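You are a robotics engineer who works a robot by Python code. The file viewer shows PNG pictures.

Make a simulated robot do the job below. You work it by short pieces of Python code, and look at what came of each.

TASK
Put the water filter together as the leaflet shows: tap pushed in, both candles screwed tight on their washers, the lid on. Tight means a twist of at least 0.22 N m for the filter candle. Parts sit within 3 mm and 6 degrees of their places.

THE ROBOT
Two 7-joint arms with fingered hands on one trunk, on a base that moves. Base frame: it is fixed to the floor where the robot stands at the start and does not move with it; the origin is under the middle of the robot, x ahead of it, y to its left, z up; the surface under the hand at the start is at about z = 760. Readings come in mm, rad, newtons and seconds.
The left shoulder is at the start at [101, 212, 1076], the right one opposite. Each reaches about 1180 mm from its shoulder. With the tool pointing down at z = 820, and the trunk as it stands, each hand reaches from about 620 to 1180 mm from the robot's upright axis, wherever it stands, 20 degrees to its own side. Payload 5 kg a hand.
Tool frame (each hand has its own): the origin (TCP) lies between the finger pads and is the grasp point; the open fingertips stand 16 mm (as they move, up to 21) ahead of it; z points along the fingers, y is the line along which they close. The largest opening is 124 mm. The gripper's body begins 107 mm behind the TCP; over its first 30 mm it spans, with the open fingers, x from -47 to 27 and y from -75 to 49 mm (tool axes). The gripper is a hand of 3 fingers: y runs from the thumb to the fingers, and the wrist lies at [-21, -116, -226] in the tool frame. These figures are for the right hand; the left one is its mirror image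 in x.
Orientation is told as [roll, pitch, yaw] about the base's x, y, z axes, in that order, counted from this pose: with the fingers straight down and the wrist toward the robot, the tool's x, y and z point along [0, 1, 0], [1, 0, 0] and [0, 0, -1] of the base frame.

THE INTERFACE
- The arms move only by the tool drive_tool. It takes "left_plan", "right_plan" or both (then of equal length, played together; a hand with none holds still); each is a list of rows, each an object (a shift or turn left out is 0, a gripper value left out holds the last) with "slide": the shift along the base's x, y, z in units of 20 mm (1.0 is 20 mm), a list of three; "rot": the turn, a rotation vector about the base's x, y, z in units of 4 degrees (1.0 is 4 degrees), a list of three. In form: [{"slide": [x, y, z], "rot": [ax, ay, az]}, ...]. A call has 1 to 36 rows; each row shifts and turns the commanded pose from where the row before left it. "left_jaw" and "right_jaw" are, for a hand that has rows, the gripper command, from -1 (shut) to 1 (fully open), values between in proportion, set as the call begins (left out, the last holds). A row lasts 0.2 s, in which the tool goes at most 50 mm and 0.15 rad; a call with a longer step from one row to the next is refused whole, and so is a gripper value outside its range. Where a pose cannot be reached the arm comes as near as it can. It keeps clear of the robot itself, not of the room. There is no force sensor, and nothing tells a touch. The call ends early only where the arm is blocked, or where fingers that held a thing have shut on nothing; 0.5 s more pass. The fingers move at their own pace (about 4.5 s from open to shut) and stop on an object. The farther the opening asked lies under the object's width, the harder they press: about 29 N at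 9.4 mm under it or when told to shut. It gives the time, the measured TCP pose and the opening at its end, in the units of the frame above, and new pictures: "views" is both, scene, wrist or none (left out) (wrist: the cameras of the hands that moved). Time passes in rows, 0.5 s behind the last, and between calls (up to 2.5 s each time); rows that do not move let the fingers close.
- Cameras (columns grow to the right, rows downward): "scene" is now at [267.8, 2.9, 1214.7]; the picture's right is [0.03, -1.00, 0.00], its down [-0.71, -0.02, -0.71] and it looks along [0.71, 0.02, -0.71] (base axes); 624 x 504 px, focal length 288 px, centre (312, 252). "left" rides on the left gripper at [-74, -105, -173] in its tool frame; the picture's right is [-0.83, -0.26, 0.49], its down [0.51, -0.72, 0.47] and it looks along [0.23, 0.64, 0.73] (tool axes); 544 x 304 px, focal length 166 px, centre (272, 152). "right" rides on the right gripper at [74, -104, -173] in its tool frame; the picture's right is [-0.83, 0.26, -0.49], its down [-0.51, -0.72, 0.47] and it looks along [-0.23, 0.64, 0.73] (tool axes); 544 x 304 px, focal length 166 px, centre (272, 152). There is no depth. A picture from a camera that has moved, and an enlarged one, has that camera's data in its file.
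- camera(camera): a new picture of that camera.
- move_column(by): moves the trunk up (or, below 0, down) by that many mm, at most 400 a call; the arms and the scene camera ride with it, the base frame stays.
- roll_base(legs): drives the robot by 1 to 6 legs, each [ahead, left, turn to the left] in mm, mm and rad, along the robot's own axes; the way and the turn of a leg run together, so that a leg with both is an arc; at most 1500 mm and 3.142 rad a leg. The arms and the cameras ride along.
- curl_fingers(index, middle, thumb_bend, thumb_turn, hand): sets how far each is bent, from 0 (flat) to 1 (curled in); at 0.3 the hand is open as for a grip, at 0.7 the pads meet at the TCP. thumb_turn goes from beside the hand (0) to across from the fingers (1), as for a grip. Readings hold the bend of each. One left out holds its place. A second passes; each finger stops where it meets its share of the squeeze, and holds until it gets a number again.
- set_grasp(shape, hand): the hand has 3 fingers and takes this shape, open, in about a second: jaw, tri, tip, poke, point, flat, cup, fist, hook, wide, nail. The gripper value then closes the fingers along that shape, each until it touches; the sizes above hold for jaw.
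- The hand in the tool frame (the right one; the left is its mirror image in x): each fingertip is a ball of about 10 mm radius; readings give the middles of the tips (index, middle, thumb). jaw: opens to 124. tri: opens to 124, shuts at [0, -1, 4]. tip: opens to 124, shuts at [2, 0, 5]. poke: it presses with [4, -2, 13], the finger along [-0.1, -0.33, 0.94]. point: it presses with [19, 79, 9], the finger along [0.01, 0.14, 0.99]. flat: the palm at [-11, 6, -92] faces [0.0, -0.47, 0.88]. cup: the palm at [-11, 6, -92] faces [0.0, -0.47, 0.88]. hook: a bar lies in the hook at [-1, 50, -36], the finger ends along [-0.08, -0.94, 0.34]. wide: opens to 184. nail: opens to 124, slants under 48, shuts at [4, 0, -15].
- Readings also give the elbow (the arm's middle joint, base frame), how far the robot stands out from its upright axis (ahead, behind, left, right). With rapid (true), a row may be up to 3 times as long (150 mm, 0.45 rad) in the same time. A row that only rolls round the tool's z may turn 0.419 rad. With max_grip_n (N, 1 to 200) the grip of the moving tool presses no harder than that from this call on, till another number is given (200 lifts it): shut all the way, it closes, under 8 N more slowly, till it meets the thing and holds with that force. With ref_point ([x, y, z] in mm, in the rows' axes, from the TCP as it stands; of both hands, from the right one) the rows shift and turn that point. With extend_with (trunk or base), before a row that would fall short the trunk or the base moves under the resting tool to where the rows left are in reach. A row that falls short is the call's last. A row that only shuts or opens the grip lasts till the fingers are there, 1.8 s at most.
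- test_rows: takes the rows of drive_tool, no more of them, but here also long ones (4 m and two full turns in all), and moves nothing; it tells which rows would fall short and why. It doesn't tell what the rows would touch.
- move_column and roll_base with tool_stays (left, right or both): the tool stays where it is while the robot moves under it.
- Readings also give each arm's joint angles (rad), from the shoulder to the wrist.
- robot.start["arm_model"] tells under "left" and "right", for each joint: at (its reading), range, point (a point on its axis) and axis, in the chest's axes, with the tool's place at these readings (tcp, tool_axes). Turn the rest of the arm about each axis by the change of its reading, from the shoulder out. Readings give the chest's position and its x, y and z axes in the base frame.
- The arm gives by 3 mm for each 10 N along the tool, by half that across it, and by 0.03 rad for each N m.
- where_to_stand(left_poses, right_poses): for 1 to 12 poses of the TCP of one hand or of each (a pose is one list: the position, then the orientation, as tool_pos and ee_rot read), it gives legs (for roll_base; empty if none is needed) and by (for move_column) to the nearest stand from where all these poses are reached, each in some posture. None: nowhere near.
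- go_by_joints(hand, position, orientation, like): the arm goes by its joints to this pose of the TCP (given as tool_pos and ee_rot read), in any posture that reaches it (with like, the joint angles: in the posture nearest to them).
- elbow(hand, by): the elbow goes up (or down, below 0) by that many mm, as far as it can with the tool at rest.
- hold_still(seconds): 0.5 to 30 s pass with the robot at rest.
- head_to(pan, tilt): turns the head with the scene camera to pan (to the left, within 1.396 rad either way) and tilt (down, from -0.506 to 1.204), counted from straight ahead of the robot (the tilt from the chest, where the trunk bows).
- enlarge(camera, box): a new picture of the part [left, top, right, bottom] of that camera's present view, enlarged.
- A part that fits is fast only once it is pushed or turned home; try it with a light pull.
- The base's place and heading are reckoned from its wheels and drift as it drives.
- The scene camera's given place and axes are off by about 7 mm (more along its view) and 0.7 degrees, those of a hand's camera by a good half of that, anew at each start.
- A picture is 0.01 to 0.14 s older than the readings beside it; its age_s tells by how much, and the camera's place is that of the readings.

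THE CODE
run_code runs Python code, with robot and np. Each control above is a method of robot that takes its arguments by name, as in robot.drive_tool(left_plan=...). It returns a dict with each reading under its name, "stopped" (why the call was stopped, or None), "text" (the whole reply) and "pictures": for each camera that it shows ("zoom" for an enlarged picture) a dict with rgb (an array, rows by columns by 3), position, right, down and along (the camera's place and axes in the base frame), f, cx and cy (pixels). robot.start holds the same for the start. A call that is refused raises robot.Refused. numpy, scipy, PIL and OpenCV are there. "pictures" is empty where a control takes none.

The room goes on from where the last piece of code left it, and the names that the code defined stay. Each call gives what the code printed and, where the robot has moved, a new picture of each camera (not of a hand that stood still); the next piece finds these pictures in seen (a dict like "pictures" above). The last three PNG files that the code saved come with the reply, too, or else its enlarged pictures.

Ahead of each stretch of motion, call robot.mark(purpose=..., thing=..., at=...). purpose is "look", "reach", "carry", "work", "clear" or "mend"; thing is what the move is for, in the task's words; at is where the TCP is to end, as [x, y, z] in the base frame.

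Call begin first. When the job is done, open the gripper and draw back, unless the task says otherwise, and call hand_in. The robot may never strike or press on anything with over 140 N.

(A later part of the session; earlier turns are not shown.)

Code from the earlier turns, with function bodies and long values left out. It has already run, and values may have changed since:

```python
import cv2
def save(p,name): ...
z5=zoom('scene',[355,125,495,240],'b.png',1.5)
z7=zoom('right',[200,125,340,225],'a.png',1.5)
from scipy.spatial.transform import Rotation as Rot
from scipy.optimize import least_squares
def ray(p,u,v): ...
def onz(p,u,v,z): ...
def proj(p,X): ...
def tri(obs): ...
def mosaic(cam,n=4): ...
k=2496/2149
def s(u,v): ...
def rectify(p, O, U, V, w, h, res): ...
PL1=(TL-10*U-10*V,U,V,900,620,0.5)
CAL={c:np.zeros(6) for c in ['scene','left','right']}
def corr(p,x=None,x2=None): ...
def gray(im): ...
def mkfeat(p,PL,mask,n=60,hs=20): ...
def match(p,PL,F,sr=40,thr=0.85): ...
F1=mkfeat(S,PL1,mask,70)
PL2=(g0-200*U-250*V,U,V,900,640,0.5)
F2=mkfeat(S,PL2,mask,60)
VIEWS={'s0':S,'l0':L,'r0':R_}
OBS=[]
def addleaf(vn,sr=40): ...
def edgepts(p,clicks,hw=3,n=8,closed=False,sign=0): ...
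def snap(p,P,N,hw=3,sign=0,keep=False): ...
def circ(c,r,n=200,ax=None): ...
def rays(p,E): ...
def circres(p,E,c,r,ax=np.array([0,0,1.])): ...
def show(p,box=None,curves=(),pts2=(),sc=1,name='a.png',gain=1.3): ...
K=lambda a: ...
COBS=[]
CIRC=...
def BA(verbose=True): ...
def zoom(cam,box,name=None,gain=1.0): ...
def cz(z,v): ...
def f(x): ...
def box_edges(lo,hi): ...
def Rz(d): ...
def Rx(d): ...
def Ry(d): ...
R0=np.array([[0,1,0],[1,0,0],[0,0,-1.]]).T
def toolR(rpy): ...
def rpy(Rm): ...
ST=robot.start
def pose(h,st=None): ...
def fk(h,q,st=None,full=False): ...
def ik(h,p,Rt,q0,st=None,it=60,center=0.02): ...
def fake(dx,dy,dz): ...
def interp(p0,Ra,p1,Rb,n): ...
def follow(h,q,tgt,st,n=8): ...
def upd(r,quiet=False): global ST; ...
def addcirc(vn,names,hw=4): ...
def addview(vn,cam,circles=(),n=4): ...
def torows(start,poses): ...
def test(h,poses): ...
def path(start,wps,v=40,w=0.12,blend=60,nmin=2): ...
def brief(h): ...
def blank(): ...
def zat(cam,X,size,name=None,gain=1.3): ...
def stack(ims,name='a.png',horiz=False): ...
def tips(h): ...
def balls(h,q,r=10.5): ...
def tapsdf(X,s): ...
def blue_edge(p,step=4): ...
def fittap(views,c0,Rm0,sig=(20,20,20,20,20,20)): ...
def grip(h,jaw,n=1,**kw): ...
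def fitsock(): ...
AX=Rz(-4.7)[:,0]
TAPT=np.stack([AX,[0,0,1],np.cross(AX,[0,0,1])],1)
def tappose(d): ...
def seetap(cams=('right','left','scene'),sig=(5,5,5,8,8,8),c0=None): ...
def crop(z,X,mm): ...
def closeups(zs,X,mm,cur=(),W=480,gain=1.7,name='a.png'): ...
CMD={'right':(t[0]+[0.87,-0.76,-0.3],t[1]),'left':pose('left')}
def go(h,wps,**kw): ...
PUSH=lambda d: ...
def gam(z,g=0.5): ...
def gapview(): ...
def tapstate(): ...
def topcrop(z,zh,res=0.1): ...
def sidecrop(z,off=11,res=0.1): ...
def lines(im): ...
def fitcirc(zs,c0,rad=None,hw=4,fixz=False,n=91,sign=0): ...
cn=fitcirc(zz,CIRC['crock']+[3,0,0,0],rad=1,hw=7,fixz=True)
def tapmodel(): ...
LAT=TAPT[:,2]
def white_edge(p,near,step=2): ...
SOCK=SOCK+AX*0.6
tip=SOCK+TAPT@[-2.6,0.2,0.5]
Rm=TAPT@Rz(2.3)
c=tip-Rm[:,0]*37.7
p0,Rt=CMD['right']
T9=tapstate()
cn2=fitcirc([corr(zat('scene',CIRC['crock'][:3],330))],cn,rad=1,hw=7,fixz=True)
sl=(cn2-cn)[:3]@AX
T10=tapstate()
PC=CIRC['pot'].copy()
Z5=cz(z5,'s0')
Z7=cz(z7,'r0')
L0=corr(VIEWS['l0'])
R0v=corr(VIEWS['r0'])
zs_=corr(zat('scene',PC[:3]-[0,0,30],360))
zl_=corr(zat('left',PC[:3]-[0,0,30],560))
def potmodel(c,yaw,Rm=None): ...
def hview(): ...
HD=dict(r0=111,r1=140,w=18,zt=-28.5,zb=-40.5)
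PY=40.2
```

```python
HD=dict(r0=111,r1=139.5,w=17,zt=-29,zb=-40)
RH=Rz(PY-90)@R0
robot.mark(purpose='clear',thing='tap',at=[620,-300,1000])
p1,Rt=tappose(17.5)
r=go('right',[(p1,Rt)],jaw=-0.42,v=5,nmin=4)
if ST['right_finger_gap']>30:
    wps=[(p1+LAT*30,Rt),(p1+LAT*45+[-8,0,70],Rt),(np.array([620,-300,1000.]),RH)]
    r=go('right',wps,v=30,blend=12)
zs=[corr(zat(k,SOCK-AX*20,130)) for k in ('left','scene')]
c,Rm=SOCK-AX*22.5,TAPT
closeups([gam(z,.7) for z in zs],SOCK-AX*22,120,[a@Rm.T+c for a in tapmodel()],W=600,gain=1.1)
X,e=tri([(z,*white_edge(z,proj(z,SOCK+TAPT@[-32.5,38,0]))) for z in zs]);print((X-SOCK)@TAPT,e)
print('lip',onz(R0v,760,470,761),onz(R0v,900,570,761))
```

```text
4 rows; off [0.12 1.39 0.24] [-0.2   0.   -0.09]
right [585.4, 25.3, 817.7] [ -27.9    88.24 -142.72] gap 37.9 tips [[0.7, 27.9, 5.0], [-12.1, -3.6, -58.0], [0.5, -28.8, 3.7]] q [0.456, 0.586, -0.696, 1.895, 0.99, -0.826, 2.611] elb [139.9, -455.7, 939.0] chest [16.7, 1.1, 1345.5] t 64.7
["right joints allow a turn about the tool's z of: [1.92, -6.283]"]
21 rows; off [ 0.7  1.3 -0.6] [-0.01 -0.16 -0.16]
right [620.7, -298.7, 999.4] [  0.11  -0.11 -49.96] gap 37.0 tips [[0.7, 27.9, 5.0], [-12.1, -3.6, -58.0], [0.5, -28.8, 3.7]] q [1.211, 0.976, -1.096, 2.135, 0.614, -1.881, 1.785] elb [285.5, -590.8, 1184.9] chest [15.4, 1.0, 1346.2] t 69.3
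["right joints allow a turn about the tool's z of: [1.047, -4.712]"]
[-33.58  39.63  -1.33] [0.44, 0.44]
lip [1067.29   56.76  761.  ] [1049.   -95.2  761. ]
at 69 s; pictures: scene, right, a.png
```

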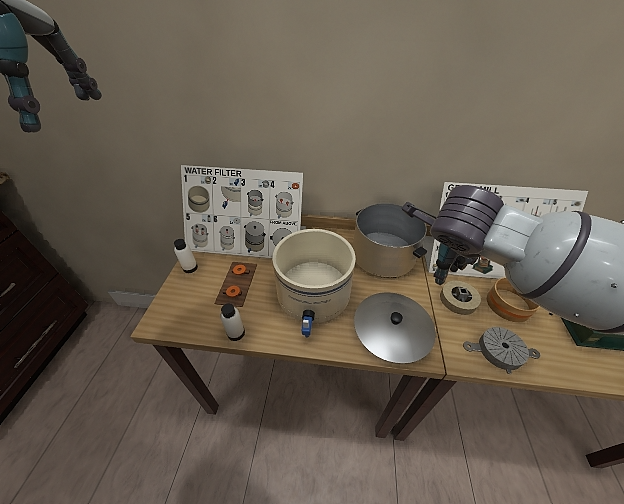

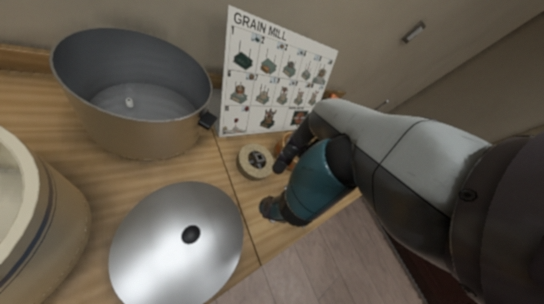

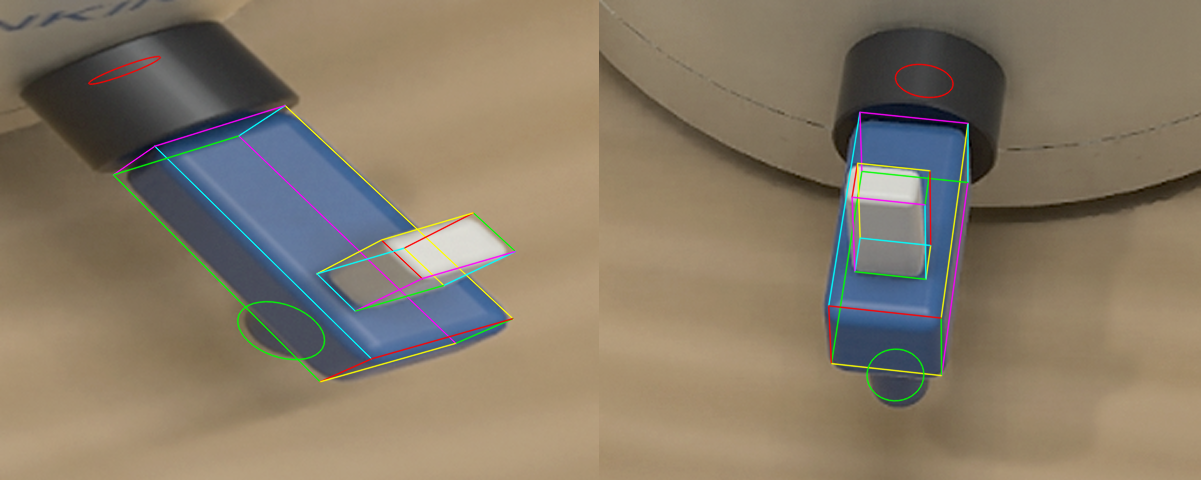

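```python
import inspect
_BA_sig=[.3,.3,.3,1,1,1]
def BA(verbose=False):
    cams=list(CAL);vs=list(VIEWS);cs=list(CIRC)
    names=sorted({o[1] for o in OBS});cnt={n:sum(o[1]==n for o in OBS) for n in names};names=[n for n in names if cnt[n]>1];ix={n:i for i,n in enumerate(names)}
    per={v:[o for o in OBS if o[0]==v and o[1] in ix] for v in vs}
    per={v:(np.array([ix[o[1]] for o in l]),np.array([o[2] for o in l]),np.array([o[3] for o in l])) for v,l in per.items() if l}
    x0=np.concatenate([CAL[c] for c in cams]+[VIEWS[v].get('dv',np.zeros(6)) for v in vs]+[CIRC[c] for c in cs])
    sig=np.concatenate([[4,4,7,8,8,8],[2.5,2.5,4,4.5,4.5,4.5],[2.5,2.5,4,4.5,4.5,4.5]]+[[.3,.3,.3,.7,.7,.7] if v[0]=='s' else [.7,.7,.7,1.2,1.2,1.2] for v in vs])
    st={}
    def f(x):
        cal={c:x[6*i:6*i+6] for i,c in enumerate(cams)}
        Q={v:corr(VIEWS[v],cal[VIEWS[v]['cam']],x[18+6*i:24+6*i]) for i,v in enumerate(vs)}
        C={c:x[len(sig)+4*i:len(sig)+4*i+4] for i,c in enumerate(cs)}
        X=None
        for it in range(2):
            A=np.zeros((len(names),3,3));b=np.zeros((len(names),3))
            for v,(I,E,sg) in per.items():
                q=Q[v];w=np.ones(len(I))*600 if X is None else (X[I]-q['position'])@q['along']
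                for axn,j,cc in (('right',0,'cx'),('down',1,'cy')):
                    a=(q[axn]*q['f']-np.outer(E[:,j]-q[cc],q['along']))/(w*sg)[:,None]
                    A[I]+=a[:,:,None]*a[:,None,:];b[I]+=a*(a@q['position'])[:,None]
            X=np.linalg.solve(A,b[...,None])[...,0]
        r={v:((proj(Q[v],X[I])-E)/sg[:,None]).ravel() for v,(I,E,sg) in per.items()}
        for v,n,E in COBS: r[v+n]=circres(Q[v],E,C[n][:3],C[n][3])/1.5
        st.update(r=r,P=dict(zip(names,X)),C=C,cal=cal)
        rr=np.concatenate(list(r.values()));rr=np.sign(rr)*np.sqrt(4*np.log1p(rr**2/4))
        return np.concatenate([rr,x[:len(sig)]/sig])
    so=least_squares(f,x0,method='lm');f(so.x)
    sd=np.sqrt(np.diag(np.linalg.inv(so.jac.T@so.jac)))
    for i,c in enumerate(cams): CAL[c]=st['cal'][c].copy();print(c,CAL[c],sd[6*i:6*i+6])
    for i,v in enumerate(vs): VIEWS[v]['dv']=so.x[18+6*i:24+6*i].copy()
    for i,c in enumerate(cs): CIRC[c]=st['C'][c].copy();print(c,CIRC[c],sd[len(sig)+4*i:len(sig)+4*i+4])
    if verbose: print({k:round(float(np.median(np.abs(v))),2) for k,v in st['r'].items()})
    return st['P']
addview('r2','right',['pot','lid']);P=BA();print({n:v for n,v in P.items() if n[0] not in 'AB'},VIEWS['r2']['dv'])
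L0=corr(VIEWS['l0']);S1=corr(VIEWS['s1']);R2=corr(VIEWS['r2'])
print('skirting foot',onz(L0,1090,812,0),onz(L0,1135,795,0))
stack([show(S1,(380,1100,700,1260),sc=2,name=None,gain=2),show(R2,(0,60,1000,700),[circ(CIRC['pot'][:3],CIRC['pot'][3])],name=None,gain=1.5)],horiz=True)
```

```text
r2 [0, 57]
scene [ 0.4  -4.94  0.49  5.43 -0.88 -2.9 ] [0.92 1.53 1.32 0.8  1.29 1.27]
left [-1.68 -0.78 -0.05 -1.73  2.17  1.38] [1.19 1.34 1.56 1.3  1.39 1.48]
right [-1.73  2.37 -0.48 -3.76 -3.2  -0.27] [1.15 1.24 1.52 1.21 1.18 1.33]
crock [731.16  17.31 929.84 115.75] [1.   1.04 1.94 0.15]
pot [ 910.38 -228.92  908.99  111.76] [1.19 1.3  2.   0.18]
lid [ 620.28 -219.1   771.64  115.04] [1.06 1.05 2.07 0.15]
w1 [715.02 269.99 781.11  20.93] [1.08 1.07 2.05 0.09]
w2 [806.73 269.72 780.68  20.92] [1.15 1.15 2.06 0.11]
{'bFL': array([855.39, 307.48, 764.62]), 'bNR': array([671.12, 233.18, 764.6 ]), 'c1top': array([581.28, 233.28, 885.07]), 'c2top': array([822.82, 447.35, 882.56]), 'tabcorner': array([559.32, 529.43, 761.01])} [-0.24  0.16  0.49 -1.28  0.3  -0.27]
skirting foot [1136.62  894.86    0.  ] [1123.37  784.59    0.  ]
at 69 s; pictures: a.png
```

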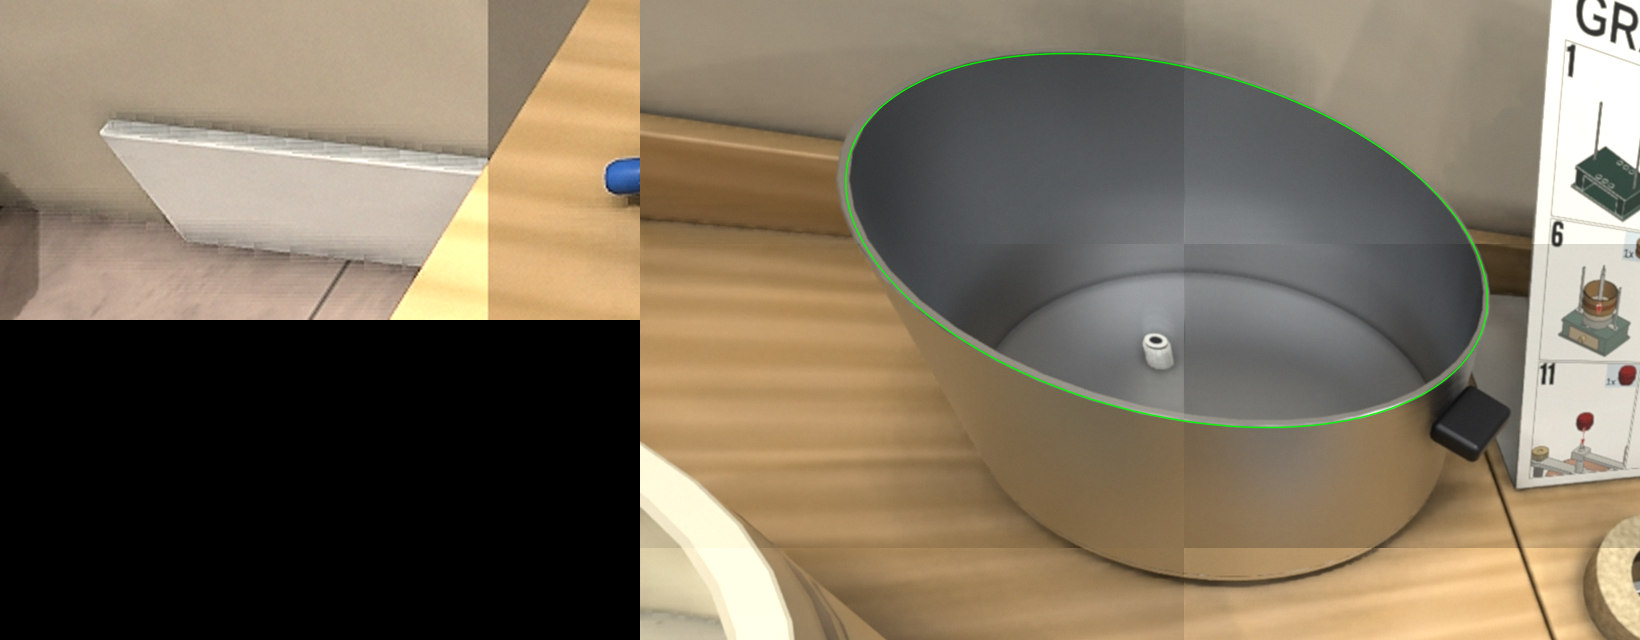

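```python
print('floor',onz(S1,430,1209,0),onz(S1,475,1220.5,0),onz(S1,587.5,1233,0))
S0=corr(VIEWS['s0']);R0v=corr(VIEWS['r0'])
a,b=onz(S0,123*k,1067*k,761),onz(S0,1799*k,1255*k,761);print(a,b,np.degrees(np.arctan2(a[0]-b[0],a[1]-b[1])))
for z_ in (795,800,805,810):
    o=[onz(R2,0,60+115,z_),onz(R2,195,60+141,z_),onz(R0v,700,372,z_),onz(R0v,940,545,z_),onz(L0,1513,210,z_),onz(S0,1200*k,553*k,z_)]
    print(z_,[round(float(p[0]-(p[1]+146)*0.087),1) for p in o])
print('leaf2 corners',tri([(S0,1631*k,781*k),(R2,878,60+487)]),tri([(S0,1727*k,313*k),(R2,4*228.5,4*5)]))
def fitrim(zs,c0,w=3.0,hw=6,fix=()):
    c=np.array(list(c0[:4])+[w],float)
    Es=[]
    for q in zs:
        H,W=q['rgb'].shape[:2];C=circ(c[:3],c[3]-w/2,181)[:-1];uv=proj(q,C);t=np.roll(uv,-1,0)-np.roll(uv,1,0);N=np.stack([t[:,1],-t[:,0]],1);N/=np.linalg.norm(N,axis=1)[:,None]
        ok=(uv[:,0]>8)&(uv[:,0]<W-8)&(uv[:,1]>8)&(uv[:,1]<H-8)&((C-q['position'])@q['along']>30)
        q['E']=np.vstack([snap(q,(uv+N*s_*hw/2)[ok],N[ok],hw/2) for s_ in (-1,1)]);Es.append(q['E'])
    free=[i for i in range(5) if i not in fix]
    def g(y):
        x=c.copy();x[free]=y;out=[]
        for q,E in zip(zs,Es):
            a=circres(q,E,x[:3],x[3]);b=circres(q,E,x[:3],x[3]-x[4]);out.append(np.where(abs(a)<abs(b),a,b))
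        return np.concatenate(out)
    for fs in (2,0.5):
        so=least_squares(g,c[free],loss='cauchy',f_scale=fs);c[free]=so.x
    return c,np.median(abs(so.fun))
print(fitrim([cz(z5,'s0'),S0,S1,R2,R0v,cz(z7,'r0')],[911.5,-229,909,113]))
print('stub top',tri([(R2,516,60+340),(cz(z7,'r0'),186,147)]),'foot',tri([(R2,520,60+361),(cz(z7,'r0'),180,153)]))
```

```text
floor [1187.76 1327.89    0.  ] [1169.12 1245.99    0.  ] [1152.92 1060.21    0.  ]
[559.28 529.47 761.  ] [ 487.18 -330.63  761.  ] 4.79206874647467
795 [1079.9, 1080.8, 1076.6, 1070.1, 1080.6, 1094.6]
800 [1073.7, 1074.6, 1072.5, 1066.0, 1074.3, 1084.7]
805 [1067.5, 1068.4, 1068.4, 1062.0, 1068.1, 1074.9]
810 [1061.2, 1062.1, 1064.2, 1057.9, 1061.8, 1065.0]
leaf2 corners (array([ 832.38, -374.63,  764.05]), [0.04, 0.04]) (array([ 981.59, -385.6 , 1025.13]), [0.33, 0.33])
(array([ 911.19, -228.9 ,  909.87,  112.79,    3.01]), np.float64(0.34849299900511976))
stub top (array([ 947.43, -196.25,  796.87]), [0.28, 0.28]) foot (array([ 946.07, -195.79,  780.89]), [0.06, 0.06])
at 69 s; pictures: none, as the robot has not moved
```

```python
CROCK=fitcirc([corr(zat('scene',CIRC['crock'][:3],330))],np.r_[cn[:2]+[.3,1],CIRC['crock'][2:]],rad=1,hw=7,fixz=True);print(CROCK)
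POT=np.array([911.0,-228.9,909.9,112.8])
robot.mark(purpose='reach',thing='upper pot',at=[813,-311,873])
r=upd(robot.roll_base(legs=[[180,0,0]]))
```

```text
[733.99  16.95 929.84 115.75]
clock: 71.4
left_tool_pos: [830.6, 411.6, 1348.1]
left_ee_rot: [-0.001, -0.002, -0.008]
left_finger_gap: 123.7
left_shape: jaw
left_bend: [0.3, 0.3, 0.3, 0.97]
left_fingertips: [[-8.1, 70.3, 4.5], [15.6, 71.4, 5.7], [0.1, -72.2, 1.4]]
left_joint angles: [1.333, 0.995, -0.318, 1.911, 1.115, -1.88, 0.482]
left_elbow: [476.2, 603.3, 1240.3]
right_tool_pos: [804.1, -304.9, 999.6]
right_ee_rot: [0.001, -0.003, -0.881]
right_finger_gap: 37.0
right_shape: tip
right_bend: [0.58, 0.93, 0.59, 1.0]
right_fingertips: [[0.7, 27.9, 5.0], [-12.1, -3.6, -58.0], [0.5, -28.8, 3.7]]
right_joint angles: [1.211, 0.976, -1.096, 2.133, 0.614, -1.881, 1.787]
right_elbow: [466.2, -592.4, 1180.5]
trunk travel left (down, up): [-525.0, 39.0]
robot x, y, heading: [182.4, -1.7, -0.01]
stands out: [740.0, 260.0, 702.0, 678.0]
chest position: [200.0, -1.8, 1347.2]
chest axes: [[0.9643, -0.0069, -0.2647], [0.0072, 1.0, 0.0], [0.2646, -0.0019, 0.9643]]
head pan, tilt: [0.033, 0.787]
at 71 s; pictures: scene, right, left, 359_zoom.png
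```

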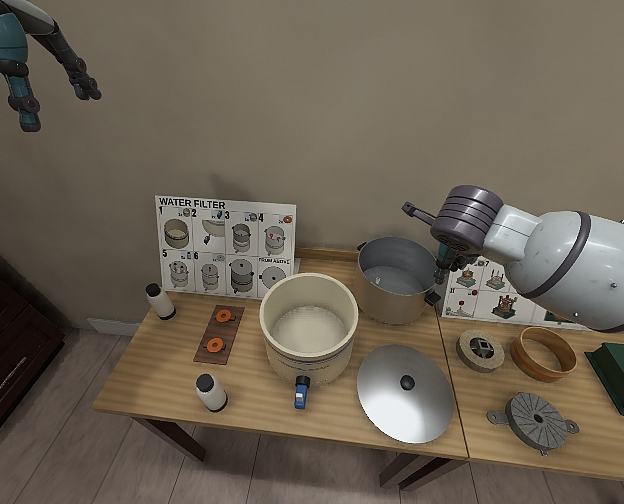

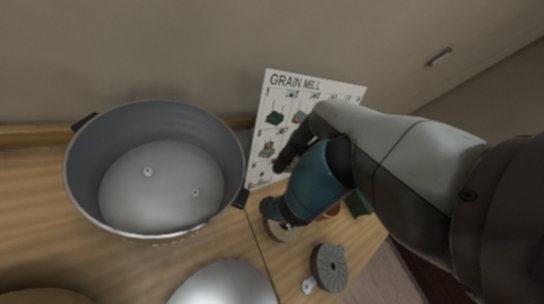

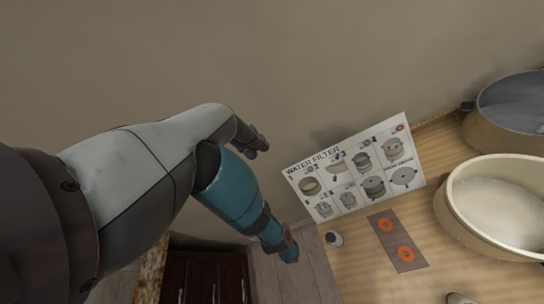

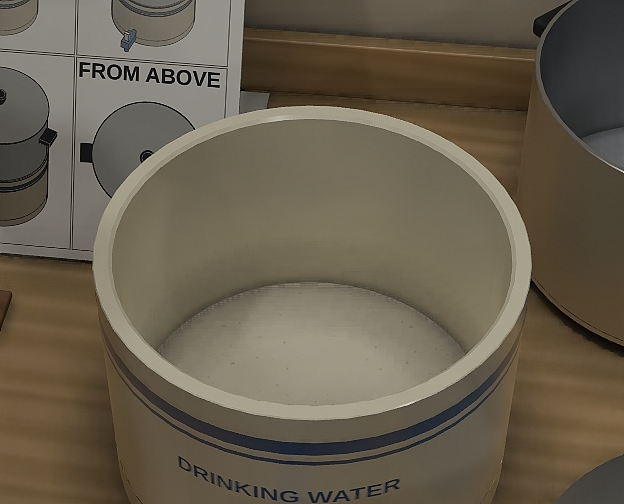

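```python
N1={}
for c_ in ('scene','left','right'):
    p=mosaic(c_);p['cam']=c_;N1[c_]=p
def leafobs(q,sr=40):
    X=[];E=[]
    for tag,PL,F in (('A',PL1,F1),('B',PL2,F2)):
        for i,uv in match(q,PL,F,sr).items():
            if tag+str(i) in P: X.append(P[tag+str(i)]);E.append(uv)
    return np.array(X),np.array(E)
LO={c_:(corr(p),*leafobs(corr(p))) for c_,p in N1.items()}
CEN=np.array([800,0,0.])
def W2O(X,t): return (np.asarray(X)-CEN)@Rz(t[2]).T+CEN+[t[0],t[1],t[3] if len(t)>3 else 0]
for cs in (['scene'],['left'],['right'],list(LO)):
    so=least_squares(lambda t:np.concatenate([(proj(LO[c_][0],W2O(LO[c_][1],t))-LO[c_][2]).ravel() for c_ in cs]),np.zeros(4),loss='soft_l1')
    print(cs,len(so.fun)//2,so.x,np.median(abs(so.fun)))
blank()
```

```text
['scene'] 80 [3.31 1.08 0.12 0.58] 0.06913932161563707
['left'] 63 [3.23 1.32 0.15 0.84] 0.08414910626521532
['right'] 28 [ 4.86  1.91 -0.06  0.57] 0.2876893906548901
['scene', 'left', 'right'] 171 [3.38 1.2  0.13 0.46] 0.16635148819483447
at 71 s; pictures: a.png
```

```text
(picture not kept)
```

```python
TW=np.array([3.3,1.1,0.125,0.3])
P={n:W2O(v,TW) for n,v in P.items()}
PL1=(W2O(PL1[0],TW),)+PL1[1:];PL2=(W2O(PL2[0],TW),)+PL2[1:]
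for a in [POT,CROCK]+[CIRC[n] for n in ('lid','w1','w2')]: a[:3]=W2O(a[:3],TW)
SOCK=W2O(SOCK+[.3,1,0],TW);PY=40.4
CMD={'right':(np.array([803,-304.8,1000.]),Rz(-0.46)@CMD['right'][1]),'left':(np.array([831.3,412,1347.2]),Rz(-0.46)@R0)}
def go2(wl,wr,jl=None,jr=None,v=40,w=0.12,blend=60,poses=False,**kw):
    ps={'left':wl if poses else path(CMD['left'],wl,v,w,blend),'right':wr if poses else path(CMD['right'],wr,v,w,blend)}
    n=max(len(a) for a in ps.values())
    if not poses: ps={'left':path(CMD['left'],wl,v,w,blend,n),'right':path(CMD['right'],wr,v,w,blend,n)}
    rows={h:torows(CMD[h],ps[h]) for h in ps}
    if jl is not None: kw['left_jaw']=jl
    if jr is not None: kw['right_jaw']=jr
    for i in range(0,n,36):
        r=upd(robot.drive_tool(left_plan=rows['left'][i:i+36],right_plan=rows['right'][i:i+36],**kw),True)
        if r['stopped']: break
    for h in ps:
        p,Rm=pose(h);print(n,'rows; off',p-ps[h][-1][0],np.degrees(Rot.from_matrix(Rm@ps[h][-1][1].T).as_rotvec()));brief(h)
        CMD[h]=ps[h][-1] if not r['stopped'] else pose(h)
    print([l for l in r['text'].split('\n') if l.split(':')[0] not in robot.start])
    return r
def hpose(h,c,yaw,rr=128):
    Rt=Rz(yaw-90)@R0;s_=1 if h=='left' else -1
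    return np.array(c[:3])+Rz(yaw)@[s_*rr,0,-34.5]-Rt@[0,-1.5,-0.5],Rt
DR=Rz(PY)@[-25,0,0]
robot.mark(purpose='reach',thing='upper pot',at=list(hpose('right',POT,PY)[0]))
upd(robot.set_grasp(shape='tip',hand='left'),True)
pl,Rl=hpose('left',POT[:3]+DR,PY);pr,Rr=hpose('right',POT,PY)
wl=[(pl+[-50,40,150],Rl),(pl+[-12,0,75],Rl)];wr=[(pr+[0,0,35],Rr)]
print(robot.test_rows(left_plan=torows(CMD['left'],wl+[(pl,Rl)]),right_plan=torows(CMD['right'],wr+wr+[(pr+DR,Rr)]))['text'])
r=go2(wl,wr,-0.1,-0.1,v=42,blend=80)
def hlook(c,yaw):
    cur=potmodel(c[:3],yaw);ims=[]
    for cam,h in (('right','right'),('scene','right'),('left','left'),('scene','left')):
        X=hpose(h,c,yaw)[0];z=corr(zat(cam,X,220));b=crop(z,X,130)
        ims.append(show(gam(z,.6),b,cur+balls(h,z)[::2],sc=450/(b[2]-b[0]),name=None,gain=1.1))
    stack(ims,horiz=True)
hlook(POT,PY)
```

```text
every row is in reach
left fingertips at the last pose, as now bent (base frame): [[1040.0, -217.0, 872.0], [1001.0, -151.0, 927.0], [947.0, -108.0, 873.0]]
right fingertips at the last pose, as now bent (base frame): [[818.0, -349.0, 870.0], [787.0, -333.0, 932.0], [781.0, -306.0, 871.0]]
20 rows; off [-0.91 -2.46  1.3 ] [-0.04  0.04 -0.13]
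left [981.3, -164.4, 951.5] [ -0.06   0.   -49.73] gap 55.6 tips [[0.4, 37.3, 4.7], [12.8, -3.9, -57.3], [-0.4, -38.7, 2.9]] q [1.26, 0.173, -0.993, 1.316, 0.867, -1.159, 0.031] elb [629.1, 262.2, 1098.2] chest [199.3, -1.4, 1346.5] t 77.0
20 rows; off [-0.89 -0.44  0.4 ] [ 0.06 -0.25 -0.42]
right [817.4, -312.1, 910.6] [  0.23  -0.11 -50.02] gap 52.5 tips [[0.2, 36.6, 5.0], [-12.1, -3.6, -58.0], [0.3, -37.8, 3.5]] q [1.122, 0.951, -1.161, 2.023, 0.501, -1.733, 1.799] elb [454.5, -584.8, 1154.0] chest [199.3, -1.4, 1346.5] t 77.0
["left joints allow a turn about the tool's z of: [1.396, -1.396]", "right joints allow a turn about the tool's z of: [1.222, -4.712]"]
at 77 s; pictures: scene, right, left, a.png
```

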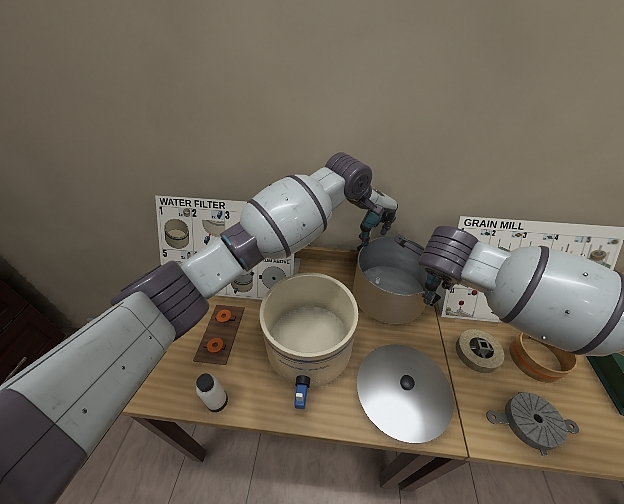

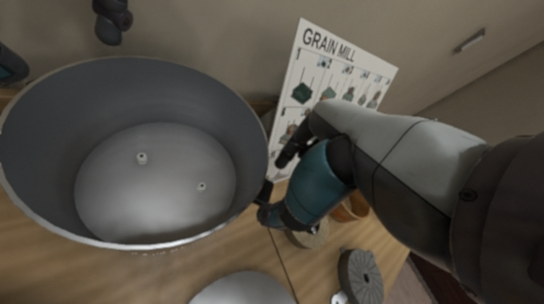

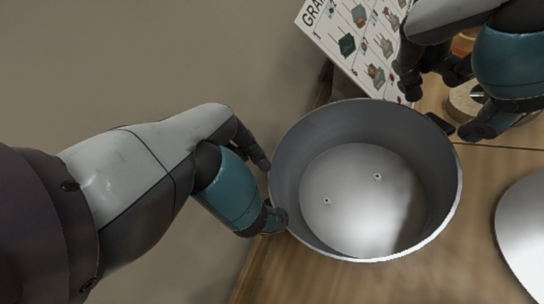

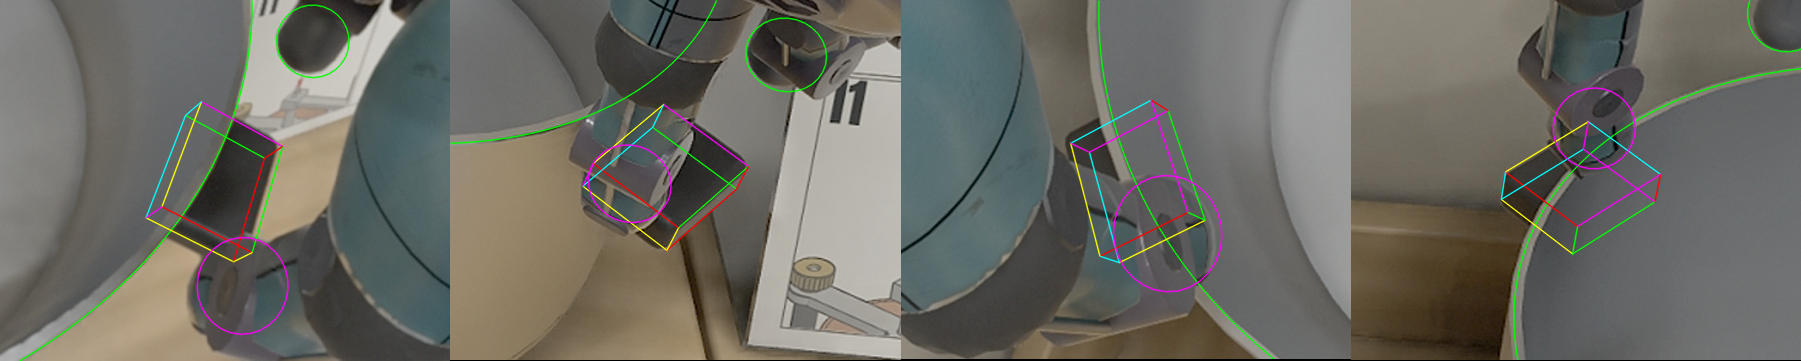

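```python
r=go('right',[(pr,Rr)],v=14)
if abs(ST['right_tool_pos'][2]-pr[2])<3:
    r=grip('right',-1,max_grip_n=20)
hlook(POT,PY)
```

```text
5 rows; off [ 0.21 -0.64  0.6 ] [ 0.06 -0.25 -0.42]
right [818.5, -312.3, 875.8] [  0.23  -0.11 -50.02] gap 52.5 tips [[0.2, 36.6, 5.0], [-12.1, -3.6, -58.0], [0.3, -37.8, 3.5]] q [1.079, 0.935, -1.175, 1.983, 0.456, -1.688, 1.812] elb [448.3, -580.6, 1137.6] chest [199.4, -1.3, 1346.5] t 78.3
["right joints allow a turn about the tool's z of: [1.222, -4.712]"]
right [818.6, -312.1, 874.4] [  0.23  -0.29 -49.96] gap 34.6 tips [[1.9, 26.5, 4.8], [-11.6, -4.4, -63.8], [0.3, -28.1, 3.6]] q [1.079, 0.935, -1.175, 1.984, 0.454, -1.689, 1.815] elb [448.3, -580.6, 1137.6] chest [199.3, -1.5, 1346.4] t 80.0
["right joints allow a turn about the tool's z of: [1.222, -4.712]"]
at 80 s; pictures: scene, right, a.png
```

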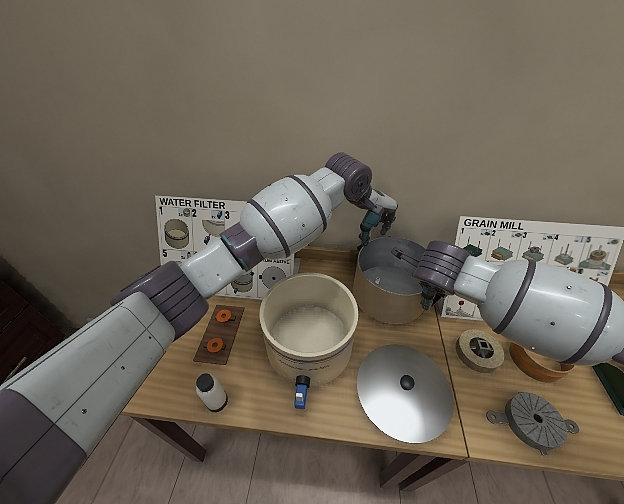

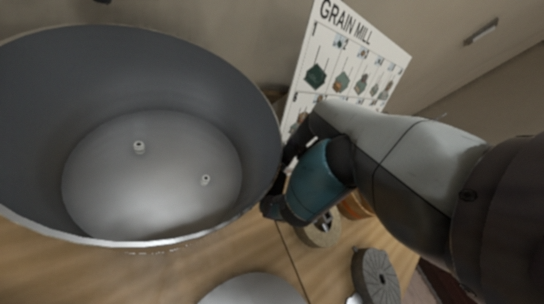

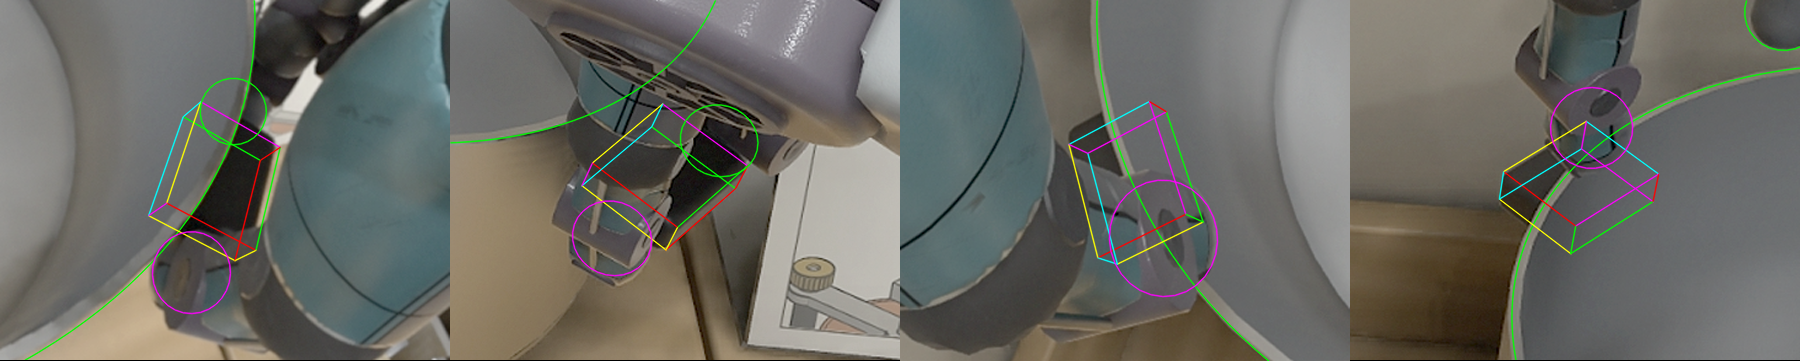

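```python
robot.mark(purpose='carry',thing='upper pot',at=list(pr+DR))
r=go('right',[(pr+DR+[0,0,1],Rr)],v=7)
def darkspot(z,X,rad=7):
    # middle of the dark bore of a stub near X
    u,v=proj(z,X);h=int(rad*z['f']/((X-z['position'])@z['along']));g=gray(z['rgb']);l,t=max(int(u)-h,0),max(int(v)-h,0);w=g[t:int(v)+h,l:int(u)+h]
    s_=max(1,1.5*z['f']/((X-z['position'])@z['along']));d=cv2.GaussianBlur(w,(0,0),s_)-cv2.GaussianBlur(w,(0,0),2*s_)
    j,i=np.unravel_index(d.argmin(),w.shape);m=(w<w[j,i]+0.35*(w.max()-w[j,i])).astype(np.uint8)
    n,lab,st,ce=cv2.connectedComponentsWithStats(m);return ce[lab[j,i]]+[l+.5,t+.5]
def seepot(c,yaw,cams=('scene','left','right')):
    zs=[corr(zat(k_,np.array(c[:3]),330)) for k_ in cams];cc=np.r_[c[:3],112.8]
    for hw in (14,7): cc,e=fitrim(zs,cc,hw=hw,fix=(3,4))
    print('rim',cc,e)
    out=[]
    for s_ in (1,-1):
        X=cc[:3]+Rz(yaw)@[s_*49,0,-113];zz=[corr(zat(k_,X,120)) for k_ in cams]
        ob=[(z,*darkspot(z,X)) for z in zz];print([onz(*o,X[2])[:2] for o in ob]);out.append(ob)
    for i in range(len(cams)):
        a,b=[onz(*o[i],cc[2]-113) for o in out];print(cams[i],(a+b)/2,np.linalg.norm(a-b),np.degrees(np.arctan2(*(a-b)[1::-1])))
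    return cc,out
cc,out=seepot(POT[:3]+DR,PY)
hlook(cc,PY)
```

```text
6 rows; off [-1.16  1.46 -2.3 ] [ 0.02 -0.29 -0.25]
right [798.1, -326.4, 873.9] [  0.23  -0.17 -49.85] gap 34.8 tips [[1.9, 26.5, 4.8], [-11.9, -2.4, -70.9], [1.0, -28.2, 2.8]] q [1.065, 0.99, -1.185, 2.03, 0.461, -1.672, 1.834] elb [430.1, -595.9, 1149.7] chest [199.5, -1.3, 1347.0] t 81.6
["right joints allow a turn about the tool's z of: [1.222, -4.712]"]
rim [ 895.48 -241.28  910.    112.8     3.  ] 0.5268222979096702
[array([ 931.3 , -207.95]), array([ 934.2 , -209.65]), array([ 931.99, -208.49])]
[array([ 857.5 , -272.64]), array([ 858.8 , -274.39]), array([ 857.04, -272.85])]
scene [ 894.4  -240.29  797.  ] 98.14224393876282 41.23866869953755
left [ 896.5  -242.02  797.  ] 99.37200014774056 40.6488431997975
right [ 894.52 -240.67  797.  ] 98.78737477796524 40.654905929466274
at 82 s; pictures: scene, right, a.png
```

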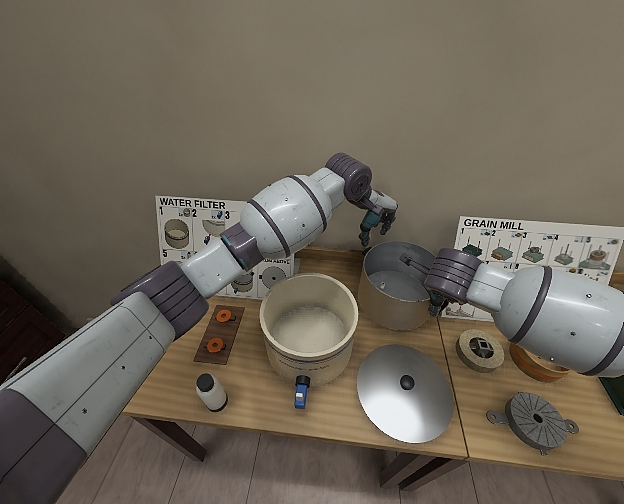

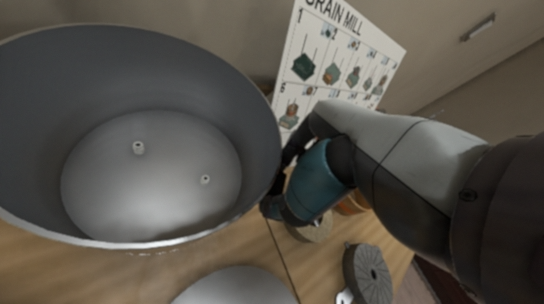

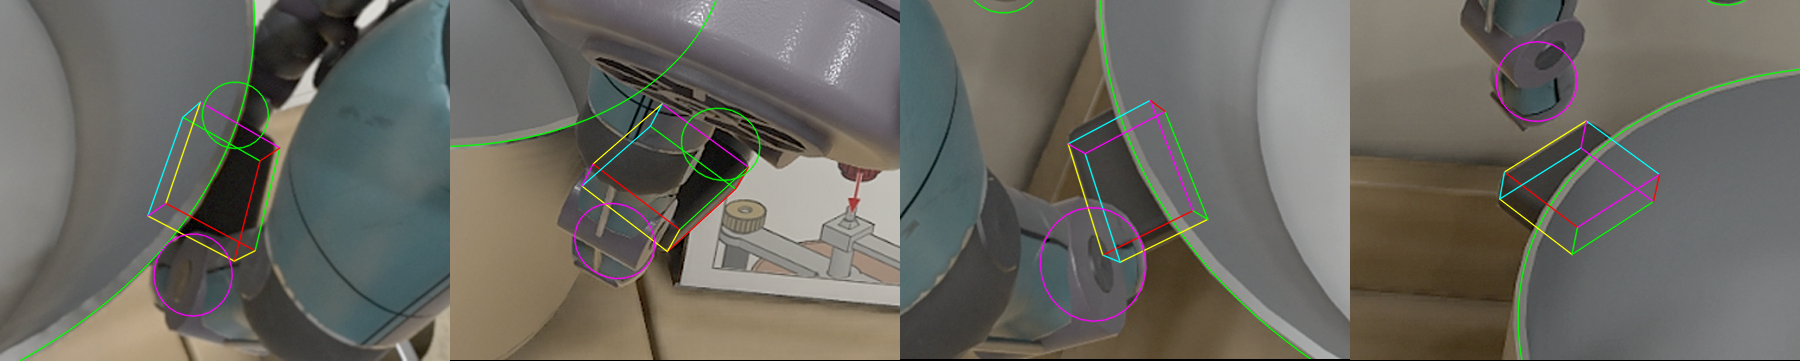

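```python
print(pose('left')[0]-CMD['left'][0])
POT=np.array([895,-240.9,910,112.8]);PY=40.6
pl,Rl=hpose('left',POT[:3]+[1.3,-0.3,0],PY)
robot.mark(purpose='reach',thing='upper pot',at=list(pl))
r=go('left',[(pl+[0,0,55],Rl),(pl,Rl)],v=14,blend=10)
if np.linalg.norm(pose('left')[0]-pl)<4:
    r=grip('left',-1,max_grip_n=20)
hlook(POT,PY)
```

```text
[-0.51 -2.06  1.  ]
8 rows; off [-0.16 -0.96 -1.  ] [-0.12  0.05 -0.22]
left [994.3, -160.0, 874.0] [ -0.11  -0.06 -49.62] gap 55.6 tips [[0.4, 37.3, 4.7], [12.8, -3.9, -57.3], [-0.4, -38.7, 2.9]] q [1.199, 0.147, -1.005, 1.196, 0.852, -1.042, -0.051] elb [615.5, 249.1, 1074.9] chest [199.4, -1.4, 1347.0] t 83.5
["left joints allow a turn about the tool's z of: [1.047, -1.396]"]
left [993.9, -159.5, 874.6] [ -0.11   0.06 -49.39] gap 33.8 tips [[-2.5, 24.9, 4.8], [12.7, -4.3, -65.2], [-1.2, -29.7, 3.8]] q [1.199, 0.148, -1.005, 1.197, 0.848, -1.042, -0.049] elb [615.5, 249.1, 1074.9] chest [199.3, -1.3, 1347.0] t 85.4
["left joints allow a turn about the tool's z of: [1.047, -1.396]"]
at 85 s; pictures: scene, left, a.png
```

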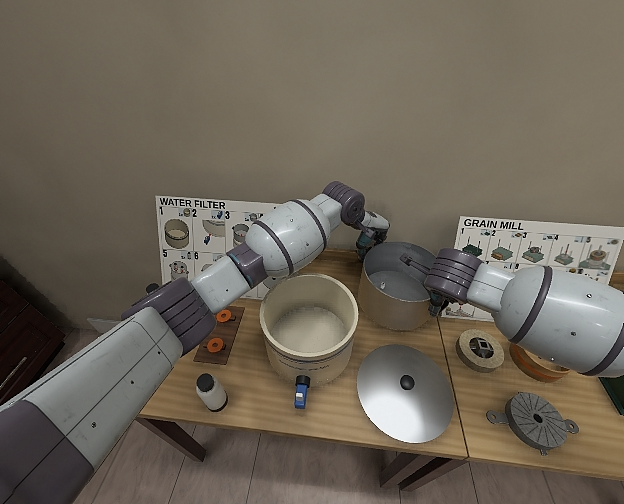

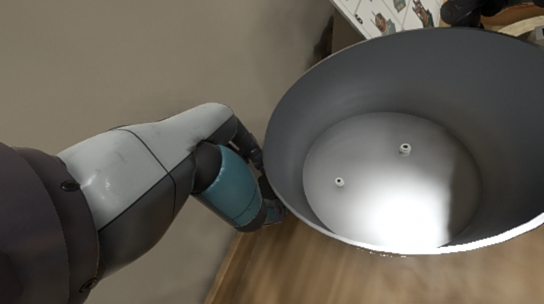

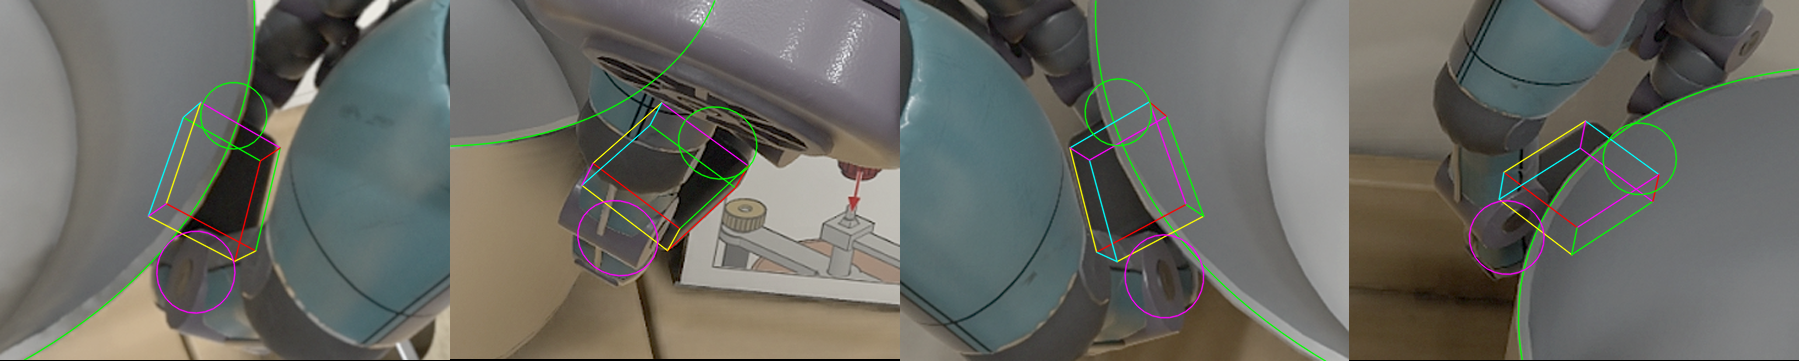

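```python
OBJ=(POT[:3].copy(),Rz(PY))
REL={h:(OBJ[1].T@(CMD[h][0]-OBJ[0]-([0,0,1] if h=='right' else 0)),OBJ[1].T@CMD[h][1]) for h in CMD}
def objposes(wps,**kw):
    ps=path(OBJ,wps,**kw);return [[(p+Rm@REL[h][0],Rm@REL[h][1]) for p,Rm in ps] for h in ('left','right')]
def carry2(wps,**kw):
    global OBJ
    a,b=objposes(wps,**kw);r=go2(a,b,poses=True);OBJ=wps[-1];return r
TY=85.4;top=np.array([CROCK[0],CROCK[1],930+149+12.])
full=[(OBJ[0]+[0,0,35],Rz(PY)),(OBJ[0]+[-25,15,205],Rz(PY+5)),(top+[0,0,22],Rz(TY)),(top,Rz(TY))]
a,b=objposes(full,v=25,w=0.08,blend=60)
print(len(a),robot.test_rows(left_plan=torows(CMD['left'],a),right_plan=torows(CMD['right'],b))['text'])
robot.mark(purpose='carry',thing='upper pot',at=list(b[-1][0]-[0,0,25]))
r=carry2(full[:1],v=12)
hlook(OBJ[0],PY)
```

```text
23 every row is in reach
left fingertips at the last pose, as now bent (base frame): [[775.0, 142.0, 1051.0], [746.0, 159.0, 1121.0], [721.0, 147.0, 1052.0]]
right fingertips at the last pose, as now bent (base frame): [[756.0, -112.0, 1051.0], [726.0, -124.0, 1127.0], [702.0, -108.0, 1053.0]]
5 rows; off [-2.16 -1.76 -0.7 ] [-0.12  0.05 -0.16]
left [992.3, -160.8, 909.3] [ -0.11  -0.06 -49.56] gap 33.8 tips [[-0.5, 25.2, 5.3], [12.6, -2.7, -70.4], [-0.1, -29.0, 3.0]] q [1.236, 0.162, -1.002, 1.246, 0.866, -1.091, -0.017] elb [621.3, 255.9, 1086.2] chest [200.4, -1.9, 1345.6] t 86.9
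5 rows; off [-0.86 -0.14 -2.  ] [ 0.07 -0.17 -0.13]
right [798.4, -328.0, 908.2] [  0.17  -0.06 -49.73] gap 34.2 tips [[2.7, 25.9, 5.1], [-11.9, -2.4, -70.9], [0.8, -29.1, 4.0]] q [1.094, 1.005, -1.148, 2.072, 0.503, -1.716, 1.806] elb [430.7, -603.6, 1157.5] chest [200.4, -1.9, 1345.6] t 86.9
["left joints allow a turn about the tool's z of: [1.222, -1.396]", "right joints allow a turn about the tool's z of: [1.222, -4.712]"]
at 87 s; pictures: scene, right, left, a.png
```

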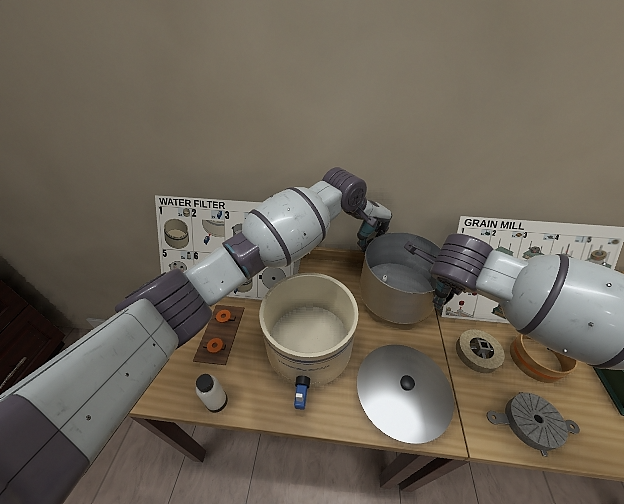

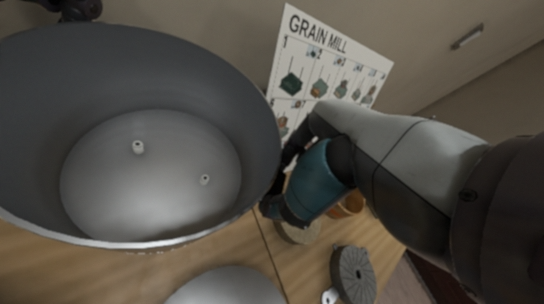

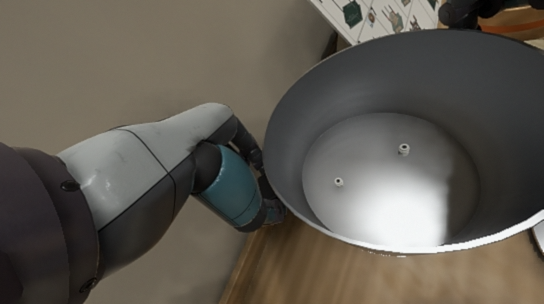

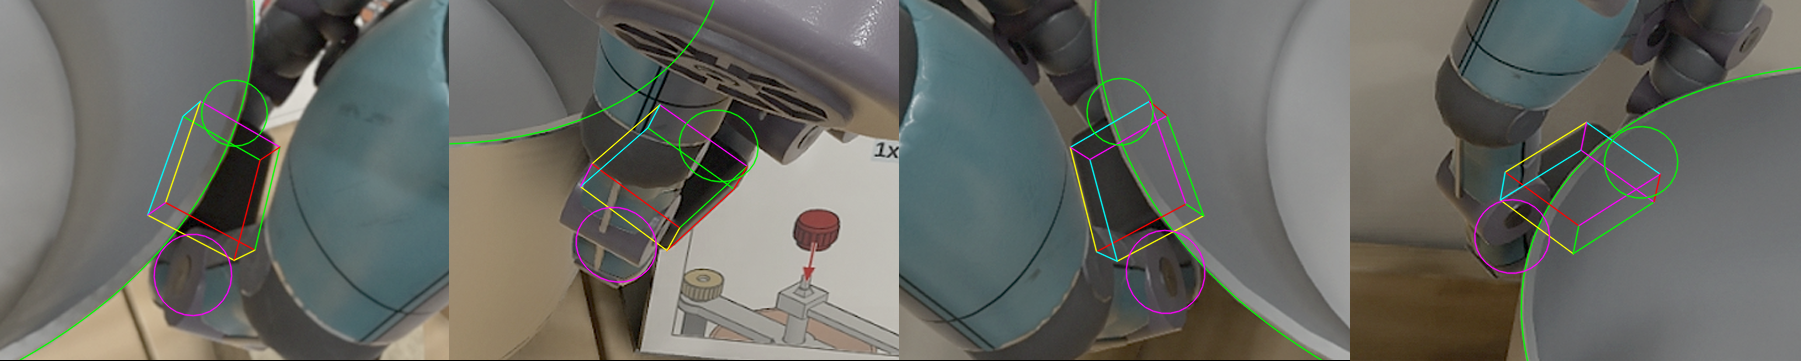

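```python
CROCK=fitcirc([corr(zat('scene',CROCK[:3],330))],CROCK,rad=1,hw=5,fixz=True);print(CROCK)
top=np.array([CROCK[0],CROCK[1],930+149+10.])
r=carry2([full[1],(top+[0,0,24],Rz(TY)),(top,Rz(TY))],v=25,w=0.08,blend=60)
cc,out=seepot(OBJ[0],TY)
z=corr(zat('scene',OBJ[0]-[40,0,130],420))
show(z,None,[circ(CROCK[:3],CROCK[3]),circ(cc[:3],112.8),circ(cc[:3]-[0,0,136],112.8)],sc=1.5,gain=1.1);
```

```text
[738.15  17.88 930.14 115.75]
21 rows; off [-1.15  0.35  1.2 ] [-0.13 -0.22 -0.1 ]
left [749.9, 146.4, 1055.2] [-0.11 -0.23 -4.7 ] gap 33.7 tips [[-0.5, 25.2, 5.3], [12.6, -2.7, -70.4], [-0.1, -29.0, 3.0]] q [0.969, 0.822, -0.737, 2.353, 0.649, -1.691, 0.963] elb [465.5, 545.2, 1096.9] chest [199.1, -0.9, 1346.7] t 91.6
21 rows; off [-1.89  0.19 -0.4 ] [ 0.28 -0.08  0.1 ]
right [729.6, -111.1, 1053.8] [ 0.29 -0.06 -4.7 ] gap 34.2 tips [[2.7, 25.9, 5.1], [-11.9, -2.4, -70.9], [1.9, -28.7, 3.8]] q [1.309, 0.827, -1.162, 2.381, 0.668, -1.74, 1.382] elb [522.4, -544.6, 1178.7] chest [199.1, -0.9, 1346.7] t 91.6
["left joints allow a turn about the tool's z of: [4.189, -1.571]", "right joints allow a turn about the tool's z of: [1.396, -4.538]"]
rim [ 738.93   20.03 1090.38  112.8     3.  ] 0.500618138605121
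[array([740.9,  69.4]), array([743.46,  69.38]), array([741.03,  68.09])]
[array([733.38, -29.76]), array([735.9 , -29.53]), array([733.44, -29.93])]
scene [737.14  19.82 977.38] 99.448767243873 85.66182841239892
left [739.68  19.92 977.38] 99.19882237110241 85.62995469962051
right [737.23  19.08 977.38] 98.31774684739013 85.57158667917787
at 92 s; pictures: scene, right, left, a.png
```

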